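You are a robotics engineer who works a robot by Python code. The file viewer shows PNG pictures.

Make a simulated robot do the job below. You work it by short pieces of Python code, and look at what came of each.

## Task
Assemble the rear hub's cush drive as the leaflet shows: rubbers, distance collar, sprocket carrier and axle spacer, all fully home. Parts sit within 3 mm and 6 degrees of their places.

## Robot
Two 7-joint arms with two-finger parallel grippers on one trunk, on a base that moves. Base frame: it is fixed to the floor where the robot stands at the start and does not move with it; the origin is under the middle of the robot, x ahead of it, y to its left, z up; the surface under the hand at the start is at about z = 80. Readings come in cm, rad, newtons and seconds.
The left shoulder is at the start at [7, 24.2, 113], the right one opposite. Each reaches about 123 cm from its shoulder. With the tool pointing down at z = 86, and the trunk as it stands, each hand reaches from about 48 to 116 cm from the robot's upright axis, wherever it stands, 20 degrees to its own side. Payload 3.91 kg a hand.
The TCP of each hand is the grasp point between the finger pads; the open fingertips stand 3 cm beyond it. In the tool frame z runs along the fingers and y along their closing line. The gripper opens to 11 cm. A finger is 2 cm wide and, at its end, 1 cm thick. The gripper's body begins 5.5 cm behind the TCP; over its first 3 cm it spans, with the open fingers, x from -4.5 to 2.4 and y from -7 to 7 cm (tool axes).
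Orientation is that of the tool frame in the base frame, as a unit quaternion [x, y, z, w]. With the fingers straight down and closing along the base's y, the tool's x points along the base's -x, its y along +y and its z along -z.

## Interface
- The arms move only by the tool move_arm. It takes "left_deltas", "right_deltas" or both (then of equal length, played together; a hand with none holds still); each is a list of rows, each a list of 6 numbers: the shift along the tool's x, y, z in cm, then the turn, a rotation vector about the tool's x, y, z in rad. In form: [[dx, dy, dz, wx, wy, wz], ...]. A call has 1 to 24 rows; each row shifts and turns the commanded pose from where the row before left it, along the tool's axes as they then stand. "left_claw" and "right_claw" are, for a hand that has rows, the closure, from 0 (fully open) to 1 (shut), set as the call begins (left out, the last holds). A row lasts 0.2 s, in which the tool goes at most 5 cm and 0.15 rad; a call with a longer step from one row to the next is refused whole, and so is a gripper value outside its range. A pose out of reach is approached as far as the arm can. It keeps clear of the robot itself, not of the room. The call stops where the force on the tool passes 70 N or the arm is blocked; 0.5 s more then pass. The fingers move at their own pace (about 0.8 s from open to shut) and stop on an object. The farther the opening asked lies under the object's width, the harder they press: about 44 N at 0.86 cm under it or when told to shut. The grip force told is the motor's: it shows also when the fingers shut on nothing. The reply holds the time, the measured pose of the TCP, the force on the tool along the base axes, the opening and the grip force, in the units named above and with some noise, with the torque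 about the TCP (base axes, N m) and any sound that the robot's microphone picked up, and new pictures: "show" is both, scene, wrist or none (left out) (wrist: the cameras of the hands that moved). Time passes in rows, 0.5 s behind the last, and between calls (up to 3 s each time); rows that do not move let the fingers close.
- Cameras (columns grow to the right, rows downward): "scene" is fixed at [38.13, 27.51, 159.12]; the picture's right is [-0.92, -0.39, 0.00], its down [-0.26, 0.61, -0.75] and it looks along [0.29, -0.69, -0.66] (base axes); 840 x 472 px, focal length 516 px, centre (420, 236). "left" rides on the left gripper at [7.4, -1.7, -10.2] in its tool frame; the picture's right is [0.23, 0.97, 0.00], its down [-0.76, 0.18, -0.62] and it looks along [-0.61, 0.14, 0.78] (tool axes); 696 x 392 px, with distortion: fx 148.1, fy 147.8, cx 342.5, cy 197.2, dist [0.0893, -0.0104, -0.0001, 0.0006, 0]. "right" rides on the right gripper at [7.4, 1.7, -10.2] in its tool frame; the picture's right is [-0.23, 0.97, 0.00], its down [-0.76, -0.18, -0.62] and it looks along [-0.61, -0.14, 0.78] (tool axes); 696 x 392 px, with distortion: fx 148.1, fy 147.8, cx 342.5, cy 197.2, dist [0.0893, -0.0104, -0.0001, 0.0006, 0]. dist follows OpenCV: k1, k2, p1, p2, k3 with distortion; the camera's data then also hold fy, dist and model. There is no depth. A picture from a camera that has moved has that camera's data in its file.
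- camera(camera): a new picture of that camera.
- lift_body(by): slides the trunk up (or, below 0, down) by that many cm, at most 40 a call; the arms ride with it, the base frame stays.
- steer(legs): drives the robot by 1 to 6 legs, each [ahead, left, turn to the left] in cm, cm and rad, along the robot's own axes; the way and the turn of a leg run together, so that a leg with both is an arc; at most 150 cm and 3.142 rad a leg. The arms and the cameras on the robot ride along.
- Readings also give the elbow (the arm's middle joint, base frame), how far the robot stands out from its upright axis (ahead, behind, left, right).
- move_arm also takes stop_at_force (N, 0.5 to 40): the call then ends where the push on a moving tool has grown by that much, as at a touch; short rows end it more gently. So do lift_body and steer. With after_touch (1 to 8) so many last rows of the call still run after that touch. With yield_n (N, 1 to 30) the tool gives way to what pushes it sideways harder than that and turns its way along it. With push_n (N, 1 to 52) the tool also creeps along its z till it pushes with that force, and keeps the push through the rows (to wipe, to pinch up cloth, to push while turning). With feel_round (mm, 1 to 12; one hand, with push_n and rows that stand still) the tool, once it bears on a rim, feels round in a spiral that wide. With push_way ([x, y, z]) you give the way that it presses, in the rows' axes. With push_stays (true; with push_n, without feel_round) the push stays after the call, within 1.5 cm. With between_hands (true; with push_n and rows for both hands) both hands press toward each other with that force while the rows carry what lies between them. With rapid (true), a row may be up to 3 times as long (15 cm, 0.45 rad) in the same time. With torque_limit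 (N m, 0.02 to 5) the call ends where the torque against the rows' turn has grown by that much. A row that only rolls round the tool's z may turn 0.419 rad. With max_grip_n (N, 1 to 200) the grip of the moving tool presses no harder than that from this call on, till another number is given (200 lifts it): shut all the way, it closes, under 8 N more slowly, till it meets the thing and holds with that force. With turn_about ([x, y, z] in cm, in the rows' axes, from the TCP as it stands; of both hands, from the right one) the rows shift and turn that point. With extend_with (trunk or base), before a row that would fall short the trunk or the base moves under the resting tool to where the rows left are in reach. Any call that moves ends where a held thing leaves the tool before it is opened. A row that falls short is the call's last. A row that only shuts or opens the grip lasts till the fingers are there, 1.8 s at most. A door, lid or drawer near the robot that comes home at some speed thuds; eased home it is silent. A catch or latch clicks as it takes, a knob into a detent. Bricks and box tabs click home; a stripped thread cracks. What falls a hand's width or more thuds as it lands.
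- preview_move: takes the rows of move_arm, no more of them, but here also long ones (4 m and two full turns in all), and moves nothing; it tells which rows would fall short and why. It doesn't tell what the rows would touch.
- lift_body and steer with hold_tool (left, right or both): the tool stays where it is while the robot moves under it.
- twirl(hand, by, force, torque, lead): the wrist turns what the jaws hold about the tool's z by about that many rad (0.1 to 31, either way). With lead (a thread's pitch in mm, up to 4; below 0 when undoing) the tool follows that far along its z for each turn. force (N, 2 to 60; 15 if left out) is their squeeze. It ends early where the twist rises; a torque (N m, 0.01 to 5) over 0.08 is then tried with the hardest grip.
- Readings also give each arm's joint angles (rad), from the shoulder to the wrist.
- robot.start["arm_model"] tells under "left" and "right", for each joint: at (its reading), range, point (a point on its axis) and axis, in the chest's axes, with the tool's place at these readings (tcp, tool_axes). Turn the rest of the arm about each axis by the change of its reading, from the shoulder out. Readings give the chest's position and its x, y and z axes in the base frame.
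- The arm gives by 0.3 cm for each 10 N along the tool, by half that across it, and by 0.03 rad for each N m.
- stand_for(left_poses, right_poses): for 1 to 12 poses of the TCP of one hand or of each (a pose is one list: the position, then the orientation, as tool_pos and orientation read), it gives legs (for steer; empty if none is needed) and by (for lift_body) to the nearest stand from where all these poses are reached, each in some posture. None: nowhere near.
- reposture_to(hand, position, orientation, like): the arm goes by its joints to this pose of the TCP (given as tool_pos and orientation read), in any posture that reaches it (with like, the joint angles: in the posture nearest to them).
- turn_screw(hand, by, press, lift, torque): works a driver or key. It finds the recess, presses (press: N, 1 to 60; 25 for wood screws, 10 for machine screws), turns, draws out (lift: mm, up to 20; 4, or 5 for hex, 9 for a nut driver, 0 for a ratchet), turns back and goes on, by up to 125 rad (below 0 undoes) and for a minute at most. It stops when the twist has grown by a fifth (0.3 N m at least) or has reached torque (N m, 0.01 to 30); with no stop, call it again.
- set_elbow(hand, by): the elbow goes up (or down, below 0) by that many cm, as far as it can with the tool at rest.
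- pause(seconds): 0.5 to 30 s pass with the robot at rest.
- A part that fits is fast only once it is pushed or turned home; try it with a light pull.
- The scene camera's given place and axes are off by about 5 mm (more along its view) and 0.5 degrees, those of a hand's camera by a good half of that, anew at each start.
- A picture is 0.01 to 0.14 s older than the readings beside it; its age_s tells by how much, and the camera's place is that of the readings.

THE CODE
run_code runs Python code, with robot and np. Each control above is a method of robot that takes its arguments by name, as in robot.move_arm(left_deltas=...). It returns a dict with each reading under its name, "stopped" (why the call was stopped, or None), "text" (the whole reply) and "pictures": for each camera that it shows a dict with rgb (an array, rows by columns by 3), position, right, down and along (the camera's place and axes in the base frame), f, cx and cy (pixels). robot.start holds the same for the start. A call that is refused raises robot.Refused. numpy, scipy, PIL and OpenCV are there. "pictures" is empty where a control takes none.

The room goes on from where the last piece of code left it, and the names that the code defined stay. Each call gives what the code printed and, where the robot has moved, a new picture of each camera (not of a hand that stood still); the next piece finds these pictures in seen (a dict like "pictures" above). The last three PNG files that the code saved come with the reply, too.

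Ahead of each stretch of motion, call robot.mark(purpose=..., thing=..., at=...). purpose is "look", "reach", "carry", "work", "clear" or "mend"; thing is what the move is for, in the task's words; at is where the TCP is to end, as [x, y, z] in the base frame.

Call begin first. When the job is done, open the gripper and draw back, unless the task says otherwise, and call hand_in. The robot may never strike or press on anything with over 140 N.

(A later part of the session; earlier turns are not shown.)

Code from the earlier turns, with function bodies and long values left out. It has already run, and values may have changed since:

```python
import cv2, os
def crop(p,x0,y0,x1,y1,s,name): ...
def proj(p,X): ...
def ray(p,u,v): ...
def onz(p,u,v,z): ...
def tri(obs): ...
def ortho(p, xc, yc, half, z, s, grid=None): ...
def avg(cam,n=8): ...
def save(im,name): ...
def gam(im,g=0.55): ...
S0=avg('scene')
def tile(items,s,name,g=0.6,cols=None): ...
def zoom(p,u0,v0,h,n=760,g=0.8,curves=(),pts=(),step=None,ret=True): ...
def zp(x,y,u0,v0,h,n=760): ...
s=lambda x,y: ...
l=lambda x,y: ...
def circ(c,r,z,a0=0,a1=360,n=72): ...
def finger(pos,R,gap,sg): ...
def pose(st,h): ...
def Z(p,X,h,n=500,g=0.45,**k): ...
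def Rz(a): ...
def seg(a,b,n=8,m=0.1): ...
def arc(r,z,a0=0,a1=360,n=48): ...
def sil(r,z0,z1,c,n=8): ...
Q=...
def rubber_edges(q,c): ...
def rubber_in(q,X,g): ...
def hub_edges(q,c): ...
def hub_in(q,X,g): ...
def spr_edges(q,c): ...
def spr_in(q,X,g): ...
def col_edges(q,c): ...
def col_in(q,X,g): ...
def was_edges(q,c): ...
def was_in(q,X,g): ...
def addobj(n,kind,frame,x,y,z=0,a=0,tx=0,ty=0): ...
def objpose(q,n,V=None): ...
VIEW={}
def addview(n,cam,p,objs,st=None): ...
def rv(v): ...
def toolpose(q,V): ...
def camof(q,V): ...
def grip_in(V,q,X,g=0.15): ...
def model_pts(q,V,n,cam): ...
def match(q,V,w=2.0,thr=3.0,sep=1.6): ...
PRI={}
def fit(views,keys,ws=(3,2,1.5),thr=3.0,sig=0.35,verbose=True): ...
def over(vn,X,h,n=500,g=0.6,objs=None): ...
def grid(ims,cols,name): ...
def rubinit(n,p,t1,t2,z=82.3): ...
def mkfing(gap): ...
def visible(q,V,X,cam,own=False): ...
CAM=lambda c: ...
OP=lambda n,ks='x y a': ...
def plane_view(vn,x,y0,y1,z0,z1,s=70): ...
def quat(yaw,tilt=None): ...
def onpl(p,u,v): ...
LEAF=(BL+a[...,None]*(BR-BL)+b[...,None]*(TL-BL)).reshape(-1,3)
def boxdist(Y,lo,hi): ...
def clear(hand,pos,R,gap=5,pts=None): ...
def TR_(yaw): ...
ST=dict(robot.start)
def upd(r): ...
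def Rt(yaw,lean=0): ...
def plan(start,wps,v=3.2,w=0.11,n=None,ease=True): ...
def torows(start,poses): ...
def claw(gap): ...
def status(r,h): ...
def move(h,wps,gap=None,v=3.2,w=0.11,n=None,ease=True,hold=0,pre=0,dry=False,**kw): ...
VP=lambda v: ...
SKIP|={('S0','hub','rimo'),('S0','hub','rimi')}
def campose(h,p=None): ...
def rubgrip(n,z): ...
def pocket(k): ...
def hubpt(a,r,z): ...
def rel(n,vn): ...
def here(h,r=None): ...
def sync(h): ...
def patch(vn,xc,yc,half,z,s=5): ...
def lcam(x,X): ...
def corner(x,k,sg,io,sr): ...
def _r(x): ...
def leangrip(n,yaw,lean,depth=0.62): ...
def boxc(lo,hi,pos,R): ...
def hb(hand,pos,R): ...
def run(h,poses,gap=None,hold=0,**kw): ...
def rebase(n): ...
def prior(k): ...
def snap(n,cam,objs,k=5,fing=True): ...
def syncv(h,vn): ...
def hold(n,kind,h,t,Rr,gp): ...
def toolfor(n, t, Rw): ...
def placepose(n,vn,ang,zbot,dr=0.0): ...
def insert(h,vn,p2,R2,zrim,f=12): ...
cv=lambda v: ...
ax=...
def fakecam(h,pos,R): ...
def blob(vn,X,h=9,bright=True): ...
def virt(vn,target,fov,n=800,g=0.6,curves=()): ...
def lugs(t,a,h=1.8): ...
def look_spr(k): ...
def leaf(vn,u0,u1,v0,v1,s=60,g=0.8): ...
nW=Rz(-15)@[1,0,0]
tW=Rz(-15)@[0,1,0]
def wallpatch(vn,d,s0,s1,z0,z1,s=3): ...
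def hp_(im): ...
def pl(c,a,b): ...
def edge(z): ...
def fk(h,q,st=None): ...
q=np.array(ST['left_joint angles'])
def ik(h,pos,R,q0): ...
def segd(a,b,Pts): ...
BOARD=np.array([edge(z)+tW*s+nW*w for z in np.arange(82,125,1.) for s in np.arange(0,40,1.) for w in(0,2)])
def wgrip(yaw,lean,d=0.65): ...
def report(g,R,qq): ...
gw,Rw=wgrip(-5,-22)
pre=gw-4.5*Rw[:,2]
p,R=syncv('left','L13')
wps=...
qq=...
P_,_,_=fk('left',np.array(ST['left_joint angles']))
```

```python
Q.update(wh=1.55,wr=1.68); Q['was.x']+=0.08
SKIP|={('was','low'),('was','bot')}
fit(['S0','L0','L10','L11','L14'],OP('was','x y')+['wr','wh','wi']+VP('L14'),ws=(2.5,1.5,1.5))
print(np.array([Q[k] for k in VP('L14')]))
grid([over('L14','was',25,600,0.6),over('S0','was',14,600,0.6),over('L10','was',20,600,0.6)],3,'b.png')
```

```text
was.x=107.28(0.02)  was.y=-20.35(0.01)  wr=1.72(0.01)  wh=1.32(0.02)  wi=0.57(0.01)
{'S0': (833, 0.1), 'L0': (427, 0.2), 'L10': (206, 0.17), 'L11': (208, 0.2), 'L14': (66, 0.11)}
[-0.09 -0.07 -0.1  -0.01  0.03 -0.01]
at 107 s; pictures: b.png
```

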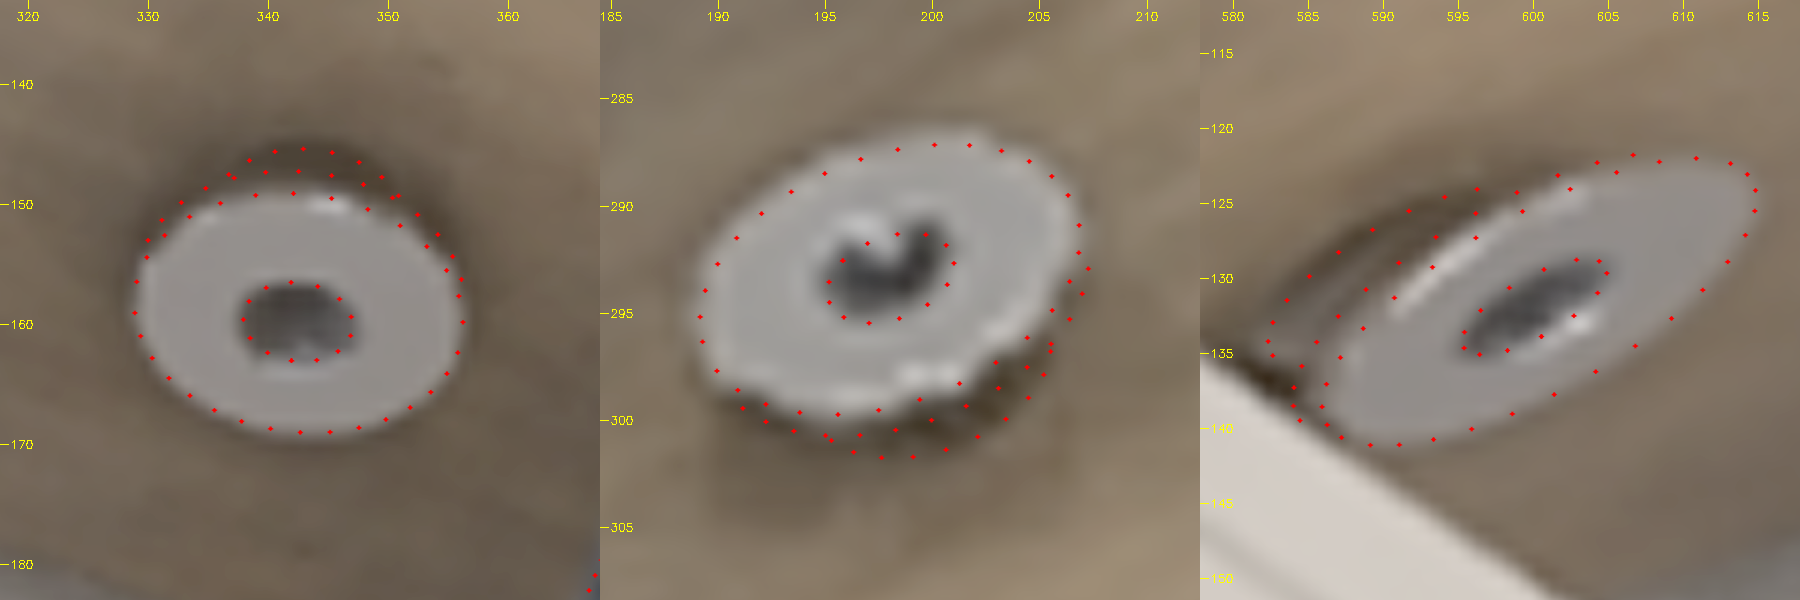

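View /workdir/runs/start0/b.png

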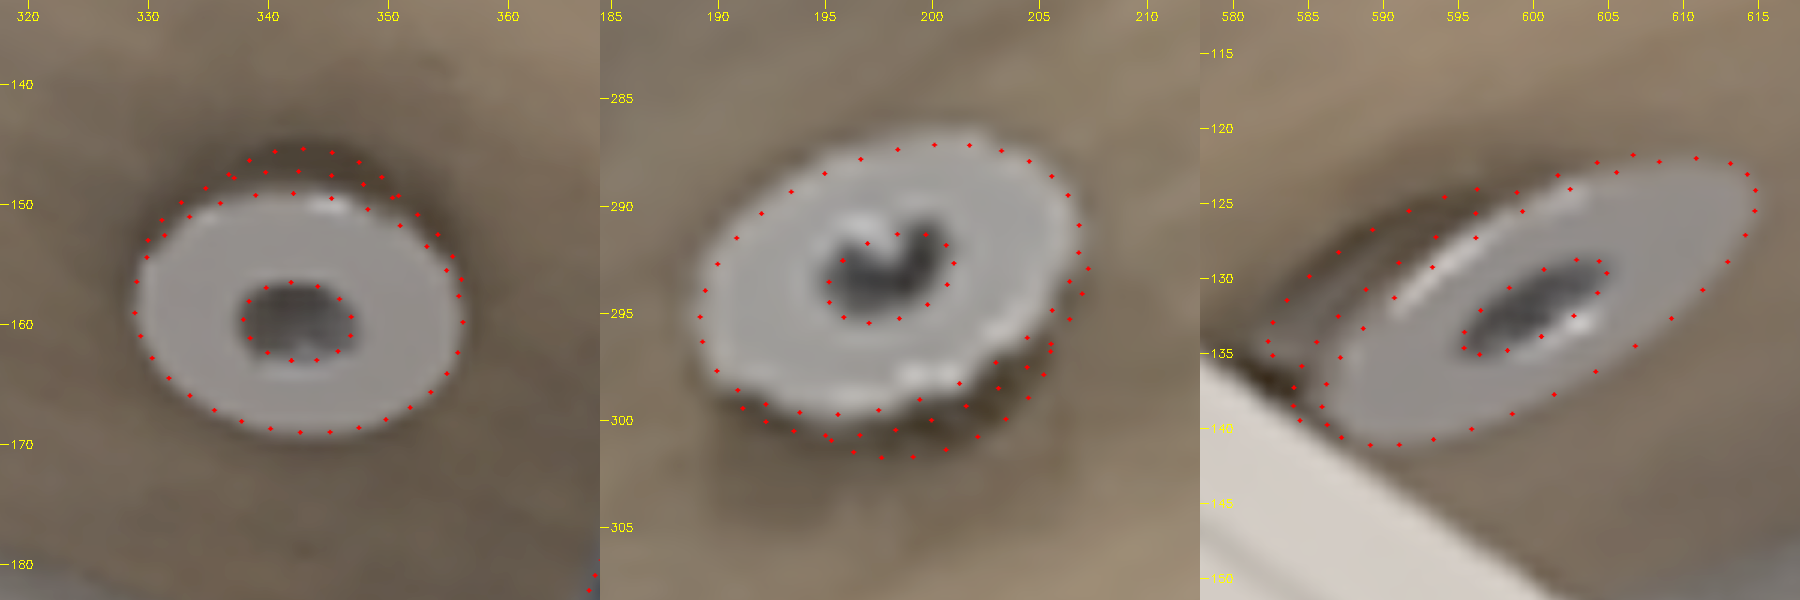

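```python
Q['wh']=1.4
def wgrip(yaw,lean,d=0.6):
    R=Rt(yaw,lean); c=np.array([Q['was.x'],Q['was.y'],Q['zt']+1.24]); return c+R[:,2]*(d-3),R
gw,Rw=wgrip(-5,-22); print(gw)
syncv('left','L14')
r=move('left',[(gw,Rw)],v=1.5)
snap('L15','left',['was']); fit(['L15'],VP('L15'),ws=(3,2,1.5)); print(np.array([Q[k] for k in VP('L15')]))
p,R=syncv('left','L15'); print('off',gw-p)
r=move('left',[(gw,Rw)],gap=0,n=1,ease=False,hold=5,max_grip_n=30)
gp=here('left'); print(gp[0])
hold('hw','was','left',*objpose(Q,'was'),gp); Q['hw.y']=0
snap('L16','left',['hw'])
grid([over('L15','was',40,600,0.6),over('L16','hw',40,600,0.6)],2,'a.png')
```

```text
[106.39 -20.27  83.49]
left t 108.8 pos [106.59 -19.98  83.81] err [0.2  0.29 0.32] rot [ 0.14 -0.29  0.01] F [0.1, 0.2, 0.3] T [0.0, 0.03, 0.01] gap 5.52 grip 0.0 stopped None
   q [1.546, 0.414, -1.733, 1.351, -1.927, 1.234, -1.941] elbow [77.22, 25.42, 111.09] chest [11.12, -1.96, 112.58] []

{'L15': (67, 0.15)}
[-0.03 -0.07 -0.04 -0.    0.02 -0.  ]
off [-0.23 -0.18 -0.29]
left t 110.6 pos [106.44 -20.3   83.57] err [ 0.05 -0.03  0.08] rot [-0.18  0.2  -0.06] F [0.0, -0.8, 2.0] T [-0.03, -0.01, 0.0] gap 3.19 grip 26.4 stopped None
   q [1.543, 0.412, -1.73, 1.351, -1.922, 1.232, -1.941] elbow [76.79, 25.45, 110.73] chest [11.1, -1.97, 112.58] []
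[106.47 -20.26  83.62]
hw [-0.58  0.   -3.64] [ 0.26 21.84  5.  ]
at 111 s; pictures: scene, left, a.png
```

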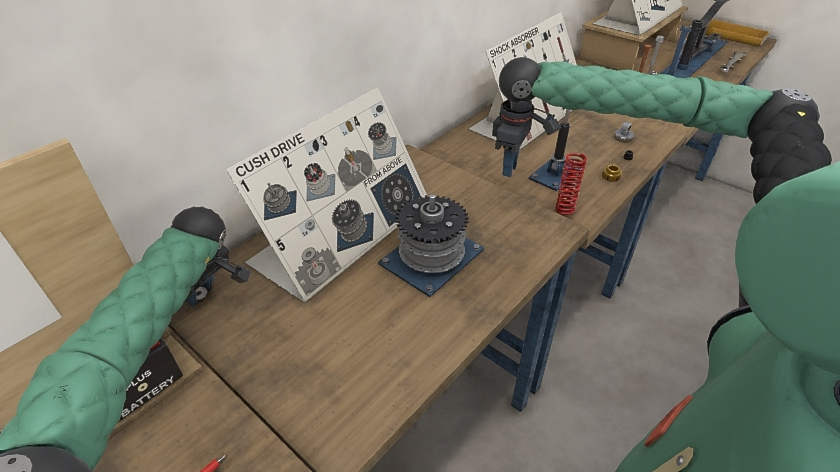

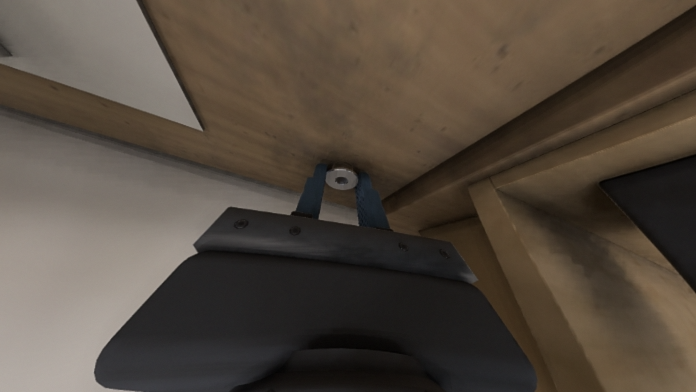

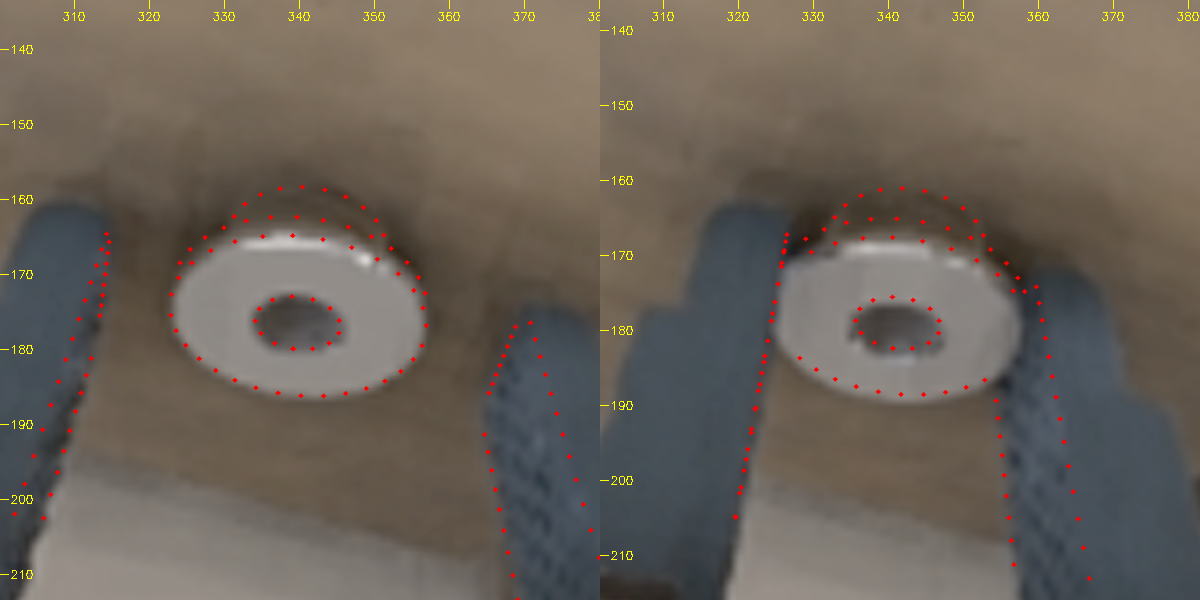

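```python
PRI.update({'hw.tx':(0,1.5),'hw.ty':(22,1.5),'hw.z':(Q['hw.z'],0.1),'hw.x':(Q['hw.x'],0.1),'hw.y':(0,0.1)})
fit(['L16'],OP('hw','x y z tx ty'),ws=(2,1.5))
Q['hw.tx']=0;Q['hw.ty']=22
p0,R0_=sync('left')
hp,hR=toolfor('hw',ax+[0,0,97.7],Rz(-10)); print(hp)
robot.mark(purpose='carry',thing='axle spacer',at=[float(a) for a in hp-[0,0,4]])
wps=[(p0-4.5*Rw[:,2],Rw),(np.array([97,-19.3,94.]),Rt(-6,-22)),(np.array([84,-23,99.5]),Rt(-10,-22)),(np.array([71.5,-38,103.]),Rt(-14,-22)),(hp,hR)]
qq=np.array(ST['left_joint angles']); O=[]
for a,b in plan((p0,R0_),wps,3.1):
    qq,o=report(a,b,qq); O.append(o)
print(np.min(O,0),len(O))
r=move('left',wps,v=3.1)
snap('L17','left',['hub','ws','hw']); addview('S11','scene',avg('scene'),['hub','ws']); snap('R21','right',['hub','ws'])
fit(['L17'],VP('L17')+OP('hw','x y z tx ty'),ws=(3,2,1.5)); print(np.array([Q[k] for k in VP('L17')]))
t,a,zv=rel('hw','L17'); print(t,zv,ax)
cs=[circ(t,1.7,t[2]+1.4),circ(t,1.1,t[2]),circ(ax,.55,96.8)]
grid([over('L17',(342,160),50,700,0.6),zoom(cv('S11'),432,195,22,700,0.6,curves=cs),virt('R21',ax+[0,0,97],25,700,curves=cs)],3,'a.png')
```

```text
hw.x=-0.50(0.05)  hw.y=-0.02(0.03)  hw.z=-3.58(0.08)  hw.tx=-0.22(0.78)  hw.ty=20.98(0.50)
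{'L16': (40, 0.14)}
[ 67.18 -49.57 101.2 ]
[ 0.   8.5 11.   3.   2.8] 22
left t 115.5 pos [ 67.35 -49.57 100.82] err [ 0.17 -0.   -0.38] rot [ 0.13 -0.09  0.4 ] F [1.1, 0.1, 0.0] T [-0.01, -0.03, 0.04] gap 3.19 grip 26.7 stopped None
   q [1.738, -0.042, -1.614, 1.63, -1.799, 1.546, -1.464] elbow [72.96, 1.29, 121.79] chest [10.9, -2.17, 112.64] []
hw.x=-0.52(0.05)  hw.y=0.00(0.03)  hw.z=-3.56(0.08)  hw.tx=-0.42(0.79)  hw.ty=21.50(0.50)
{'L17': (204, 0.18)}
[ 0.   -0.   -0.13  0.05  0.04  0.07]
[ 68.18 -49.78  97.19] [-0.01  0.01  1.  ] [ 68.02 -49.81   0.  ]
at 115 s; pictures: scene, left
```

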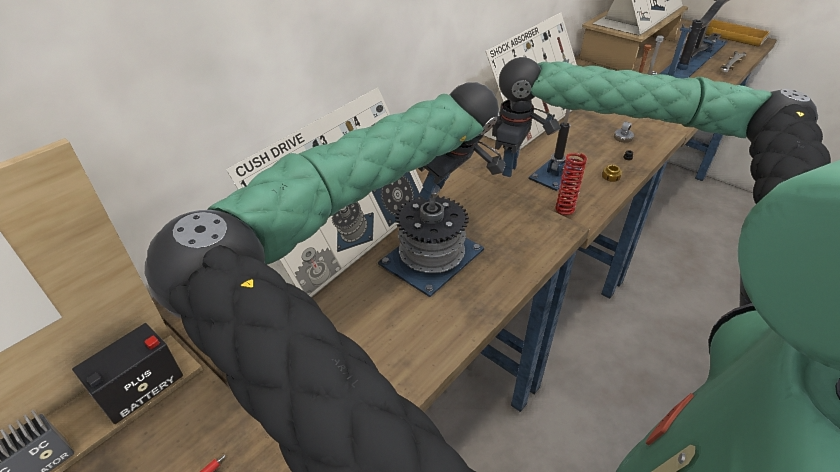

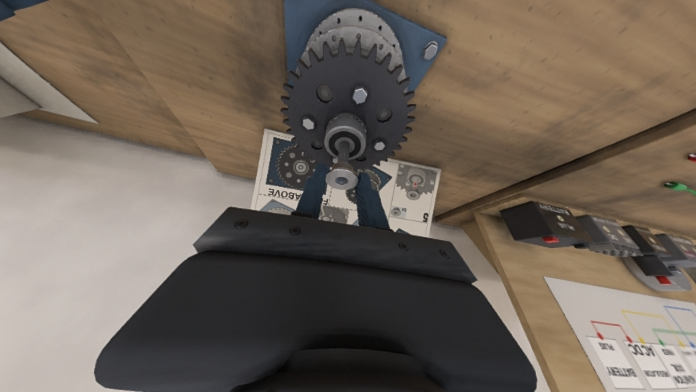

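View /workdir/runs/start0/a.png

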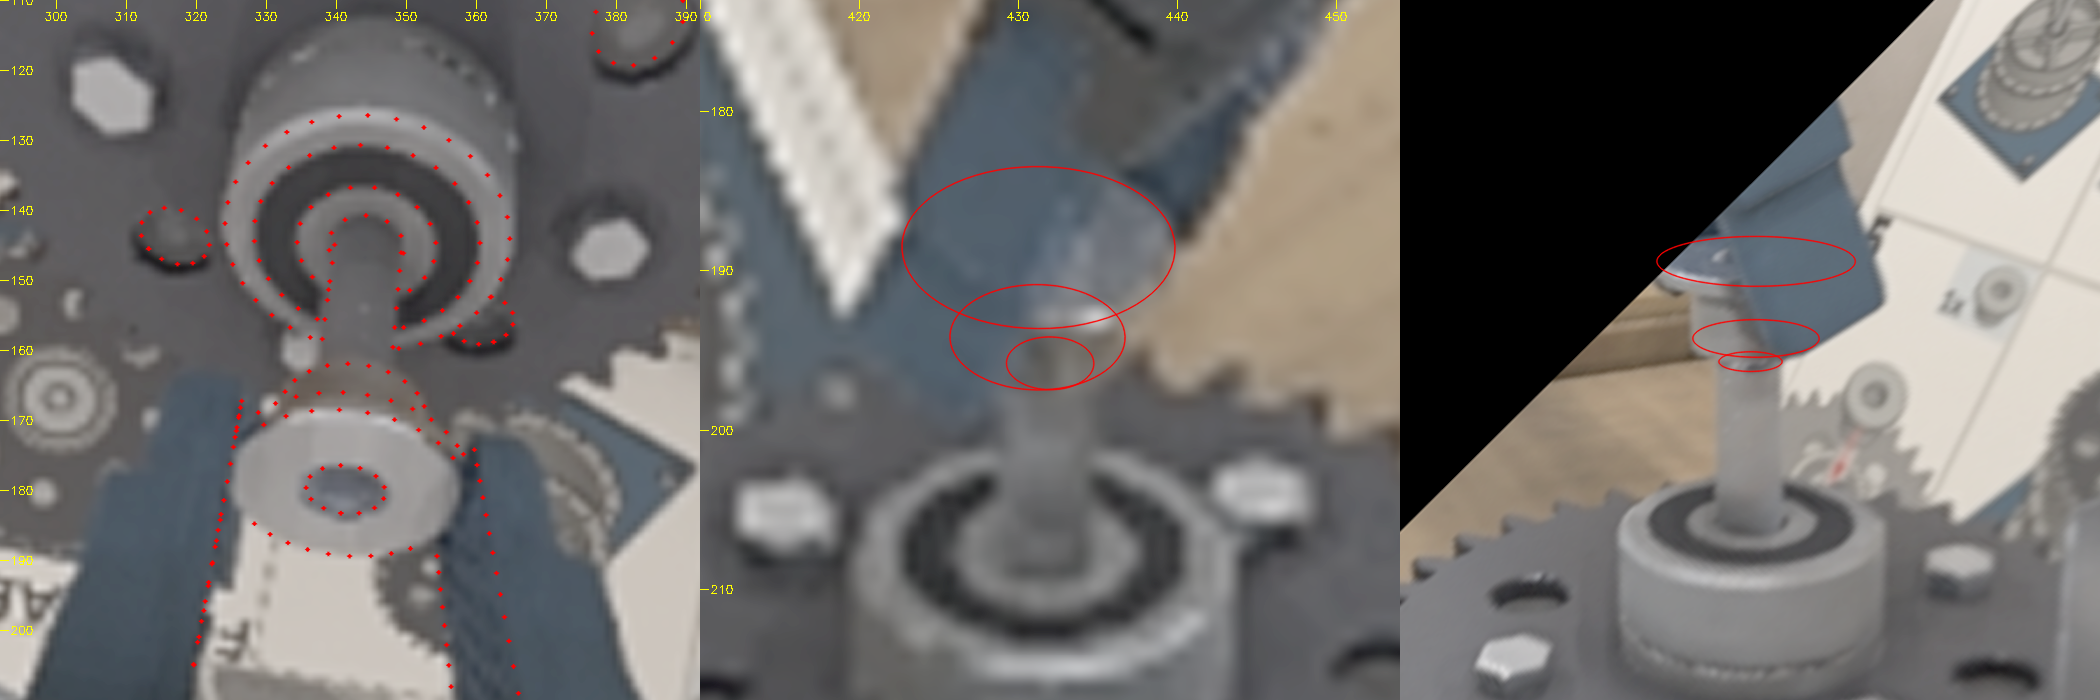

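```python
p,R=syncv('left','L17'); top=p+[-0.14,-0.03,0]
zs=[0,0.1,0.3,0.55,0.8,1.1,1.5,1.9,2.3,2.7,3.1,3.4,3.7,4.0,4.3]
r=run('left',[(top-[0,0,z],R) for z in zs],stop_at_force=12)
snap('L18','left',['hub','ws','hw']); addview('S12','scene',avg('scene'),['hub','ws']); snap('R22','right',['hub','ws'])
fit(['L18'],VP('L18')+OP('hw','x y z tx ty'),ws=(3,2,1.5)); print(np.array([Q[k] for k in VP('L18')]))
t,a,zv=rel('hw','L18'); print(t,zv,ax)
cs=[circ(t,1.7,t[2]+1.4),circ(t,1.1,t[2]),circ(ax,.55,96.8)]
grid([over('L18',(342,170),50,600,0.6),zoom(cv('S12'),432,205,22,600,0.6),virt('R22',ax+[0,0,95],25,600)],3,'a.png')
```

```text
left t 119.1 pos [ 67.21 -49.6   97.41] err [-0.    0.01  1.02] rot [ 0.19 -0.43  0.34] F [2.0, 2.3, 0.5] T [0.03, -0.02, 0.03] gap 3.22 grip 25.6 stopped stopped in row 15 (left hand): the force on the tool changed by as much as was asked; the commanded pose now lies on the row's line, as far along as the tool got
   q [1.71, -0.051, -1.651, 1.632, -1.834, 1.525, -1.44] elbow [73.28, 0.89, 119.63] chest [10.91, -2.14, 112.63] []
hw.x=-0.48(0.05)  hw.y=0.04(0.03)  hw.z=-3.57(0.08)  hw.tx=-0.91(0.91)  hw.ty=21.36(0.64)
{'L18': (133, 0.16)}
[-0.06 -0.07 -0.06  0.04 -0.03  0.01]
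[ 68.05 -49.84  93.83] [-0.02  0.01  1.  ] [ 68.02 -49.81   0.  ]
at 119 s; pictures: scene, left, a.png
```

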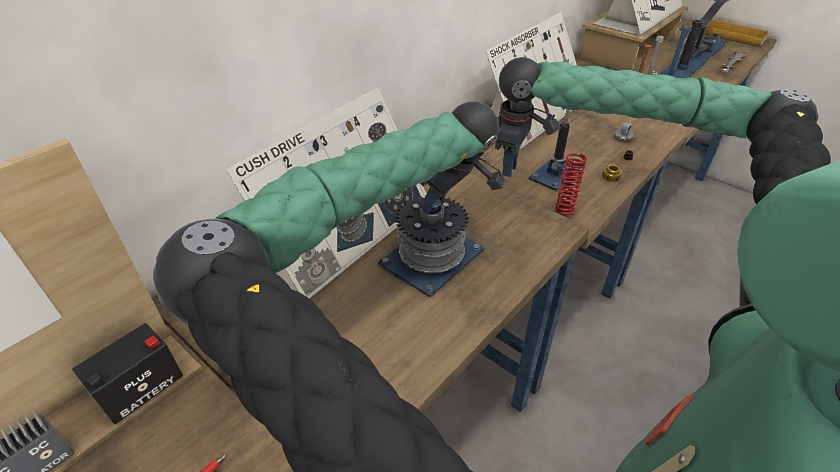

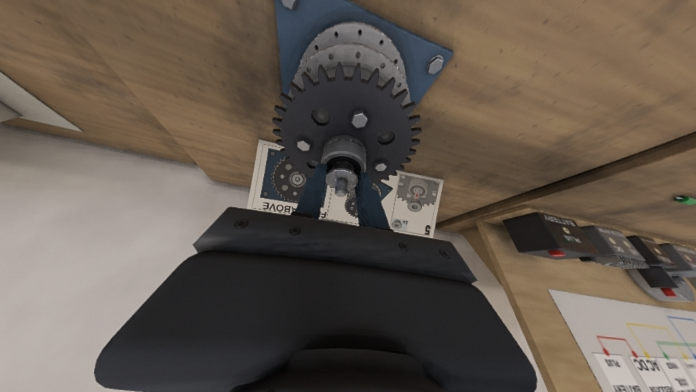

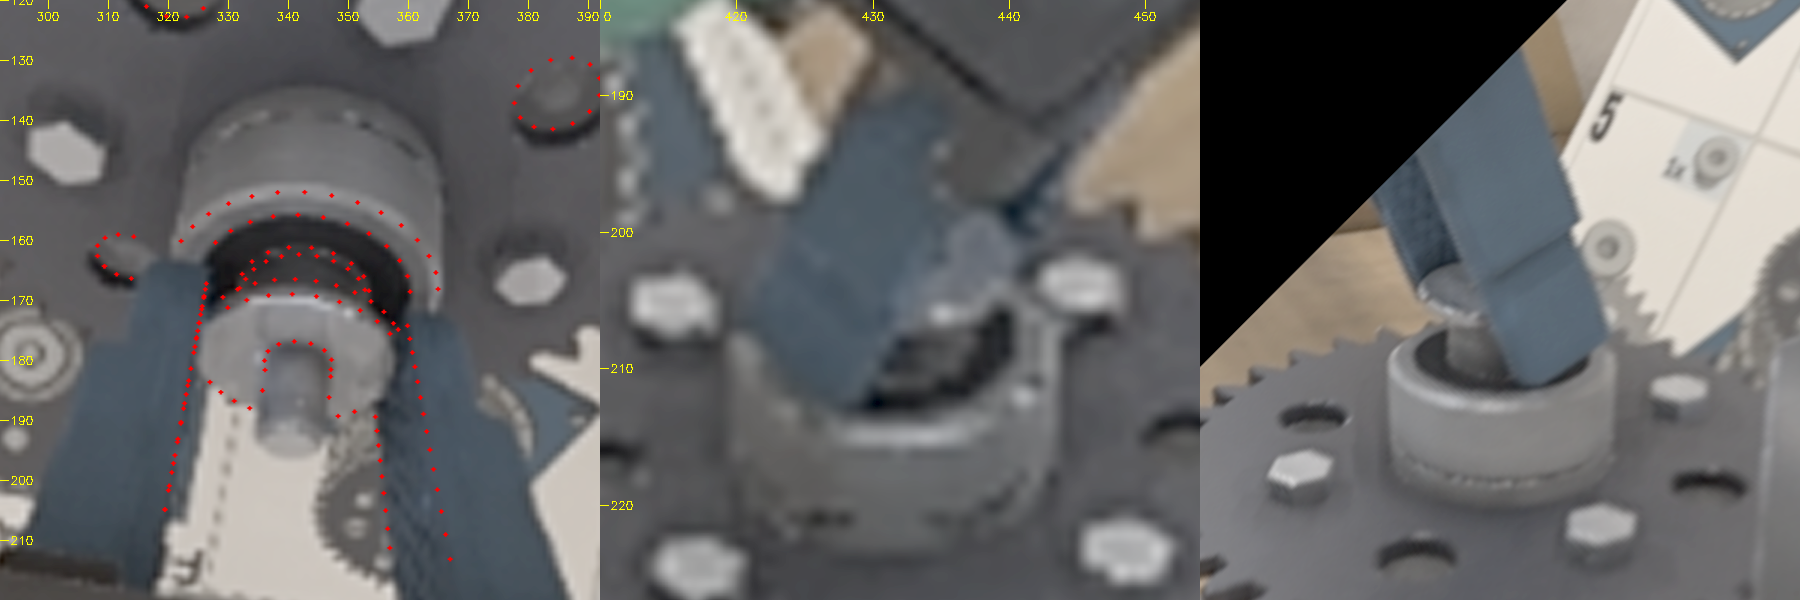

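```python
p,R=syncv('left','L18'); end=np.array([62.,-44.,109.])
robot.mark(purpose='clear',thing='axle spacer',at=[float(a) for a in end])
r=move('left',[(p+[0,0,0.03],R)],gap=7.0,n=1,ease=False,hold=1)
r=move('left',[(p-5*R[:,2],R),(end,Rt(-15,-15))],v=2.8)
addobj('pw','was','world',68.03,-49.82,93.75)
snap('L19','left',['hub','ws','pw']); addview('S13','scene',avg('scene'),['hub','ws','pw']); snap('R23','right',['hub','ws','pw'])
PRI['pw.z']=(93.7,0.5)
fit(['L19','R23'],VP('L19')+VP('R23'),ws=(3,2))
fit(['L19','S13','R23'],VP('L19')+VP('R23')+OP('pw','x y z tx ty')+OP('ws','x y z a tx ty'),ws=(2,1.5,1.5))
print('boss top',Q['ws.z']+Q['sH'],'hub',ax,Q['ha'])
grid([over('L19','ws',75,600,0.7),zoom(cv('S13'),432,225,50,600,0.7),virt('R23',ax+[0,0,92],42,600)],3,'a.png')
```

```text
left t 119.8 pos [ 67.01 -49.73  97.32] err [-0.13 -0.06 -0.02] rot [-0.2   0.42 -0.59] F [0.2, -0.2, 0.6] T [-0.01, 0.02, 0.03] gap 7.02 grip 0.0 stopped None
   q [1.709, -0.049, -1.646, 1.632, -1.829, 1.52, -1.449] elbow [73.21, 0.88, 119.67] chest [10.89, -2.17, 112.64] []
left t 121.9 pos [ 61.91 -43.96 109.21] err [-0.09  0.04  0.21] rot [-0.46  0.57 -0.37] F [0.2, -0.4, -0.9] T [0.0, 0.01, -0.01] gap 7.02 grip 0.1 stopped None
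   q [1.792, 0.033, -1.484, 1.756, -1.597, 1.646, -1.435] elbow [73.64, 5.22, 125.08] chest [10.88, -2.15, 112.64] []

{'L19': (195, 0.2), 'R23': (151, 0.27)}
pw.x=68.03(0.02)  pw.y=-49.87(0.02)  pw.z=93.86(0.02)  pw.tx=-0.08(0.35)  pw.ty=-0.50(0.40)  ws.x=68.09(0.02)  ws.y=-49.81(0.02)  ws.z=88.55(0.02)  ws.a=-17.86(0.25)  ws.tx=0.07(0.16)  ws.ty=-0.60(0.21)
{'L19': (191, 0.19), 'S13': (168, 0.19), 'R23': (152, 0.27)}
boss top 93.64732523514449 hub [ 68.02 -49.81   0.  ] -18.209047215179144
at 122 s; pictures: scene, left, a.png
```

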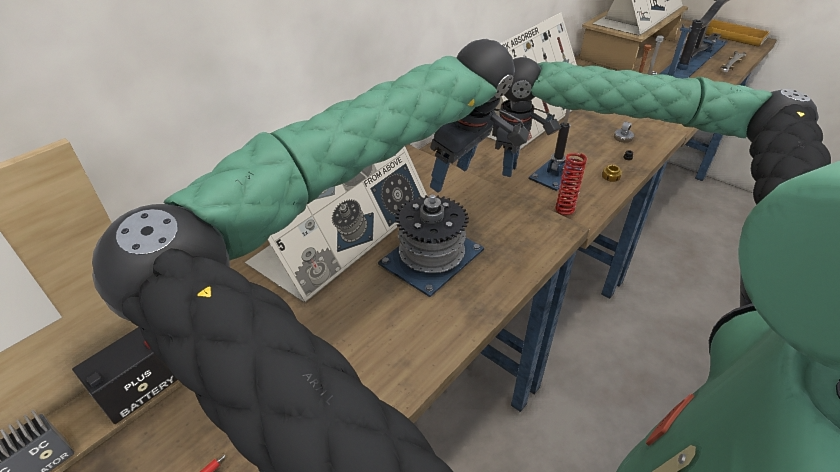

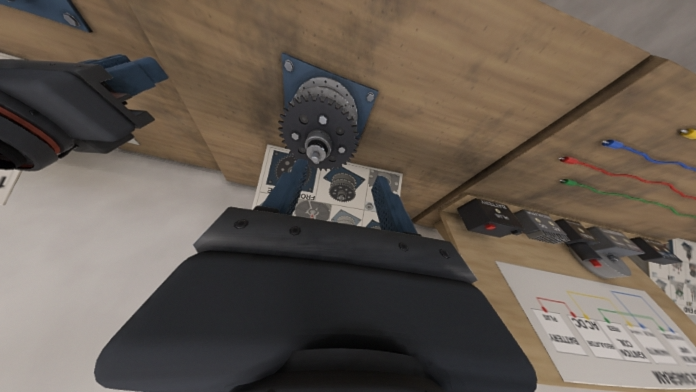

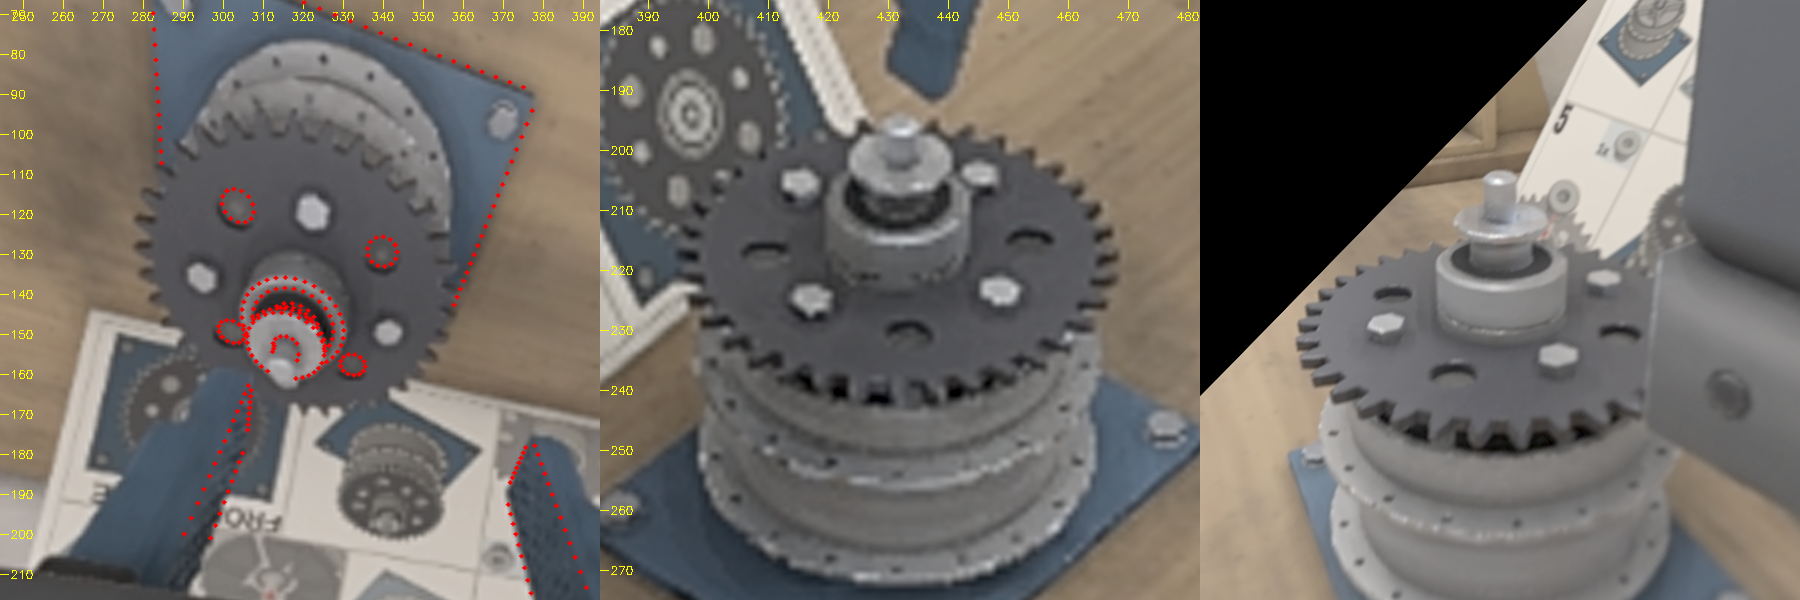

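```python
grid([virt('R23',ax+[0,0,94.5],16,800,0.7),virt('R23',ax+[0,0,94.5],16,800,0.7,curves=[circ(ax,1.1,93.67),circ(ax,1.7,95.27),circ(ax,.45,96.87)])],2,'a.png')
im=leaf('R14',11,25,1,14,80,0.8); im2=leaf('R12',11,25,1,14,80,0.8)
save(np.hstack([im,im2]),'b.png')
d=np.abs(VIEW['S13']['p']['rgb'].astype(float)/VIEW['S13']['p']['rgb'][300:400,450:520].mean()-S0['rgb'].astype(float)/S0['rgb'][300:400,450:520].mean()).mean(-1)
save(cv2.resize(np.clip(d*300,0,255).astype(np.uint8),None,fx=1.6,fy=1.6),'c.png')
```

```text
at 122 s; pictures: a.png, c.png
```

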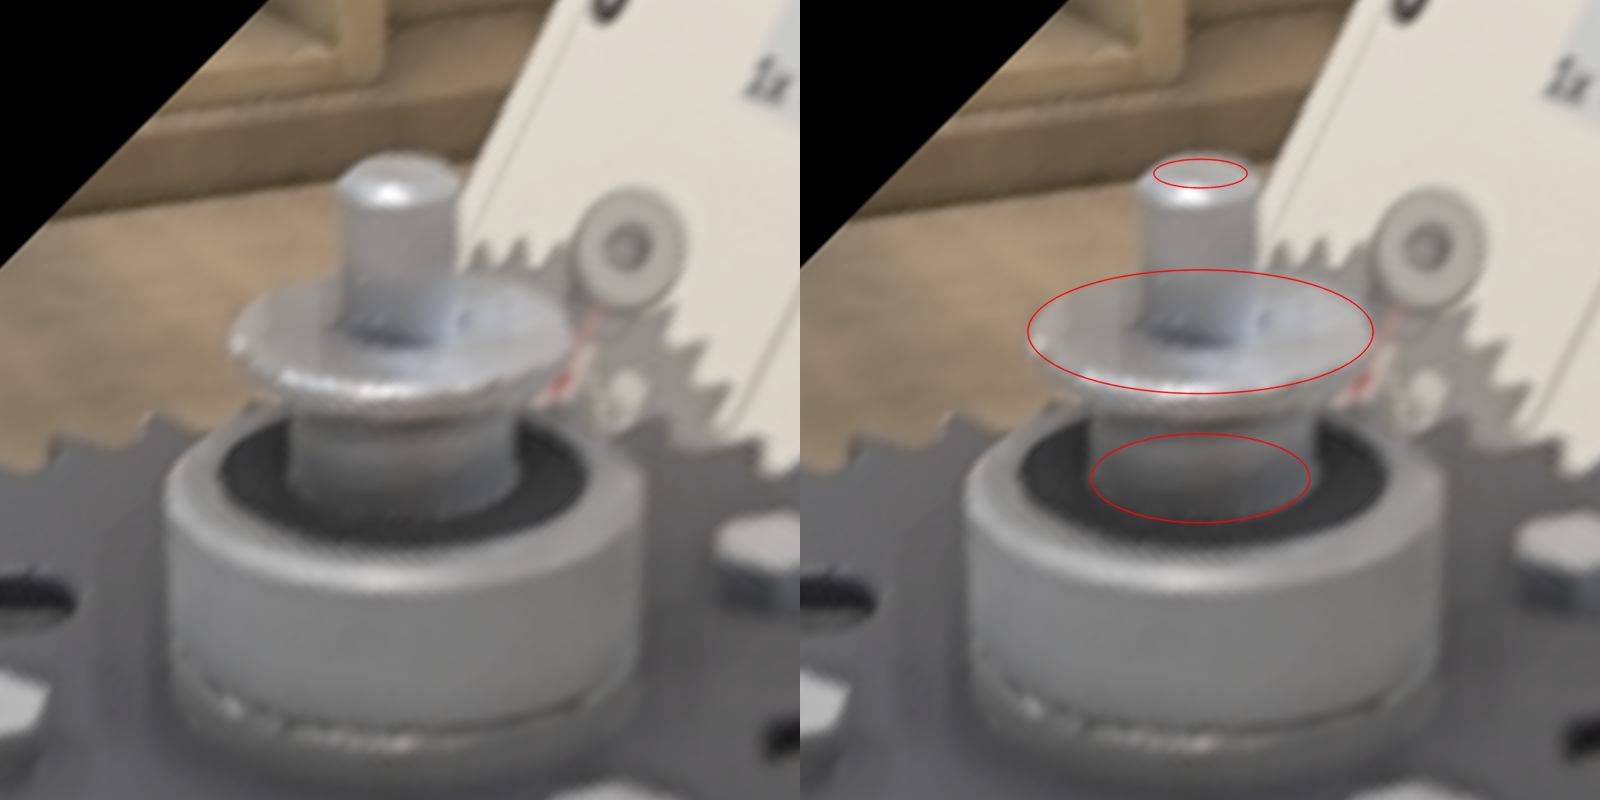

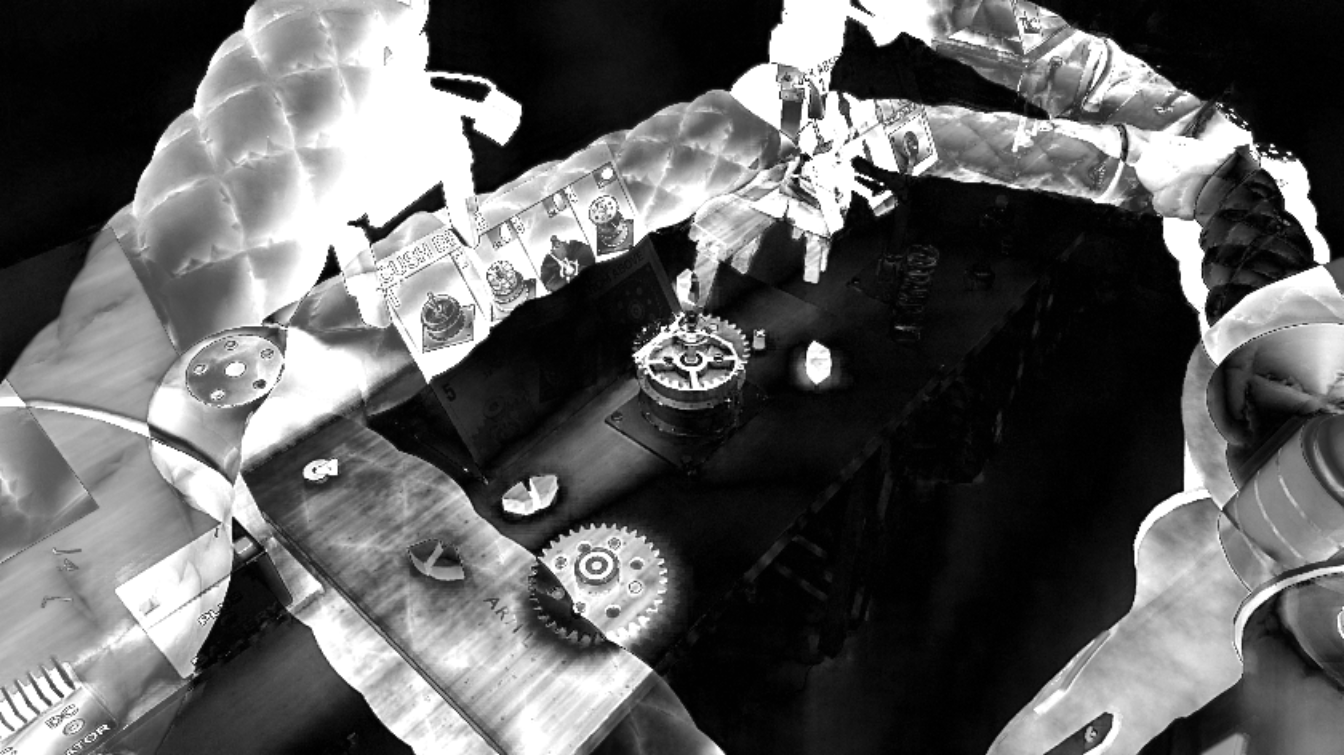

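```python
robot.mark(purpose='clear',thing='cush drive',at=[float(a) for a in ST['left_tool_pos']])
r=upd(robot.move_arm(left_deltas=[[0.]*6],right_deltas=[[0.]*6],left_claw=0.0,right_claw=0.0))
print(r['left_finger_gap'],r['right_finger_gap'],r['stopped'])
```

```text
11.0 11.0 None
at 123 s; pictures: scene, right, left
```

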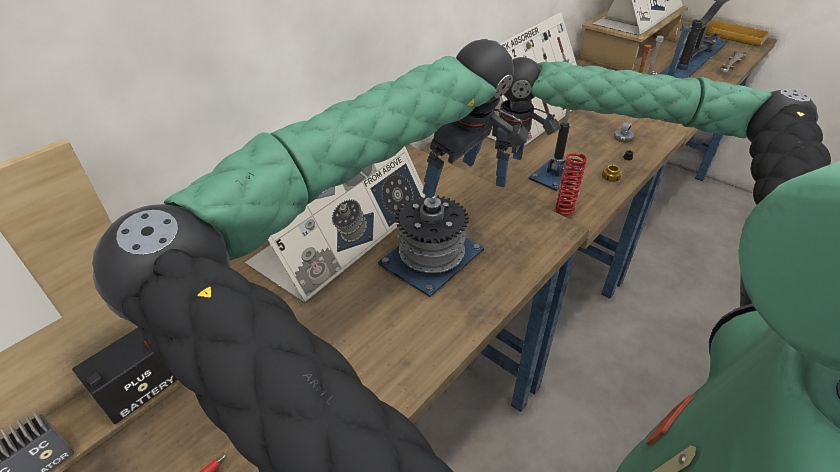

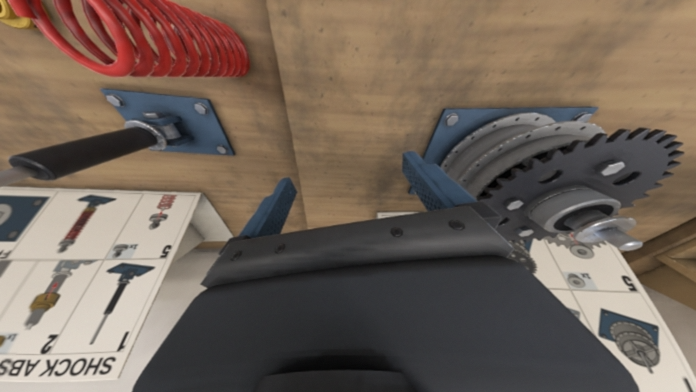

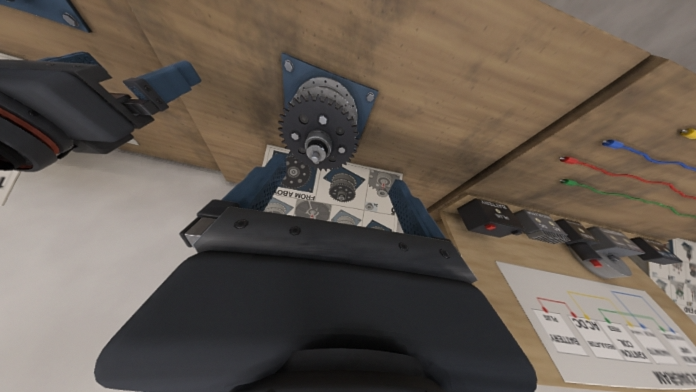

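Request:
hand_in()

```text
Handed in.
```

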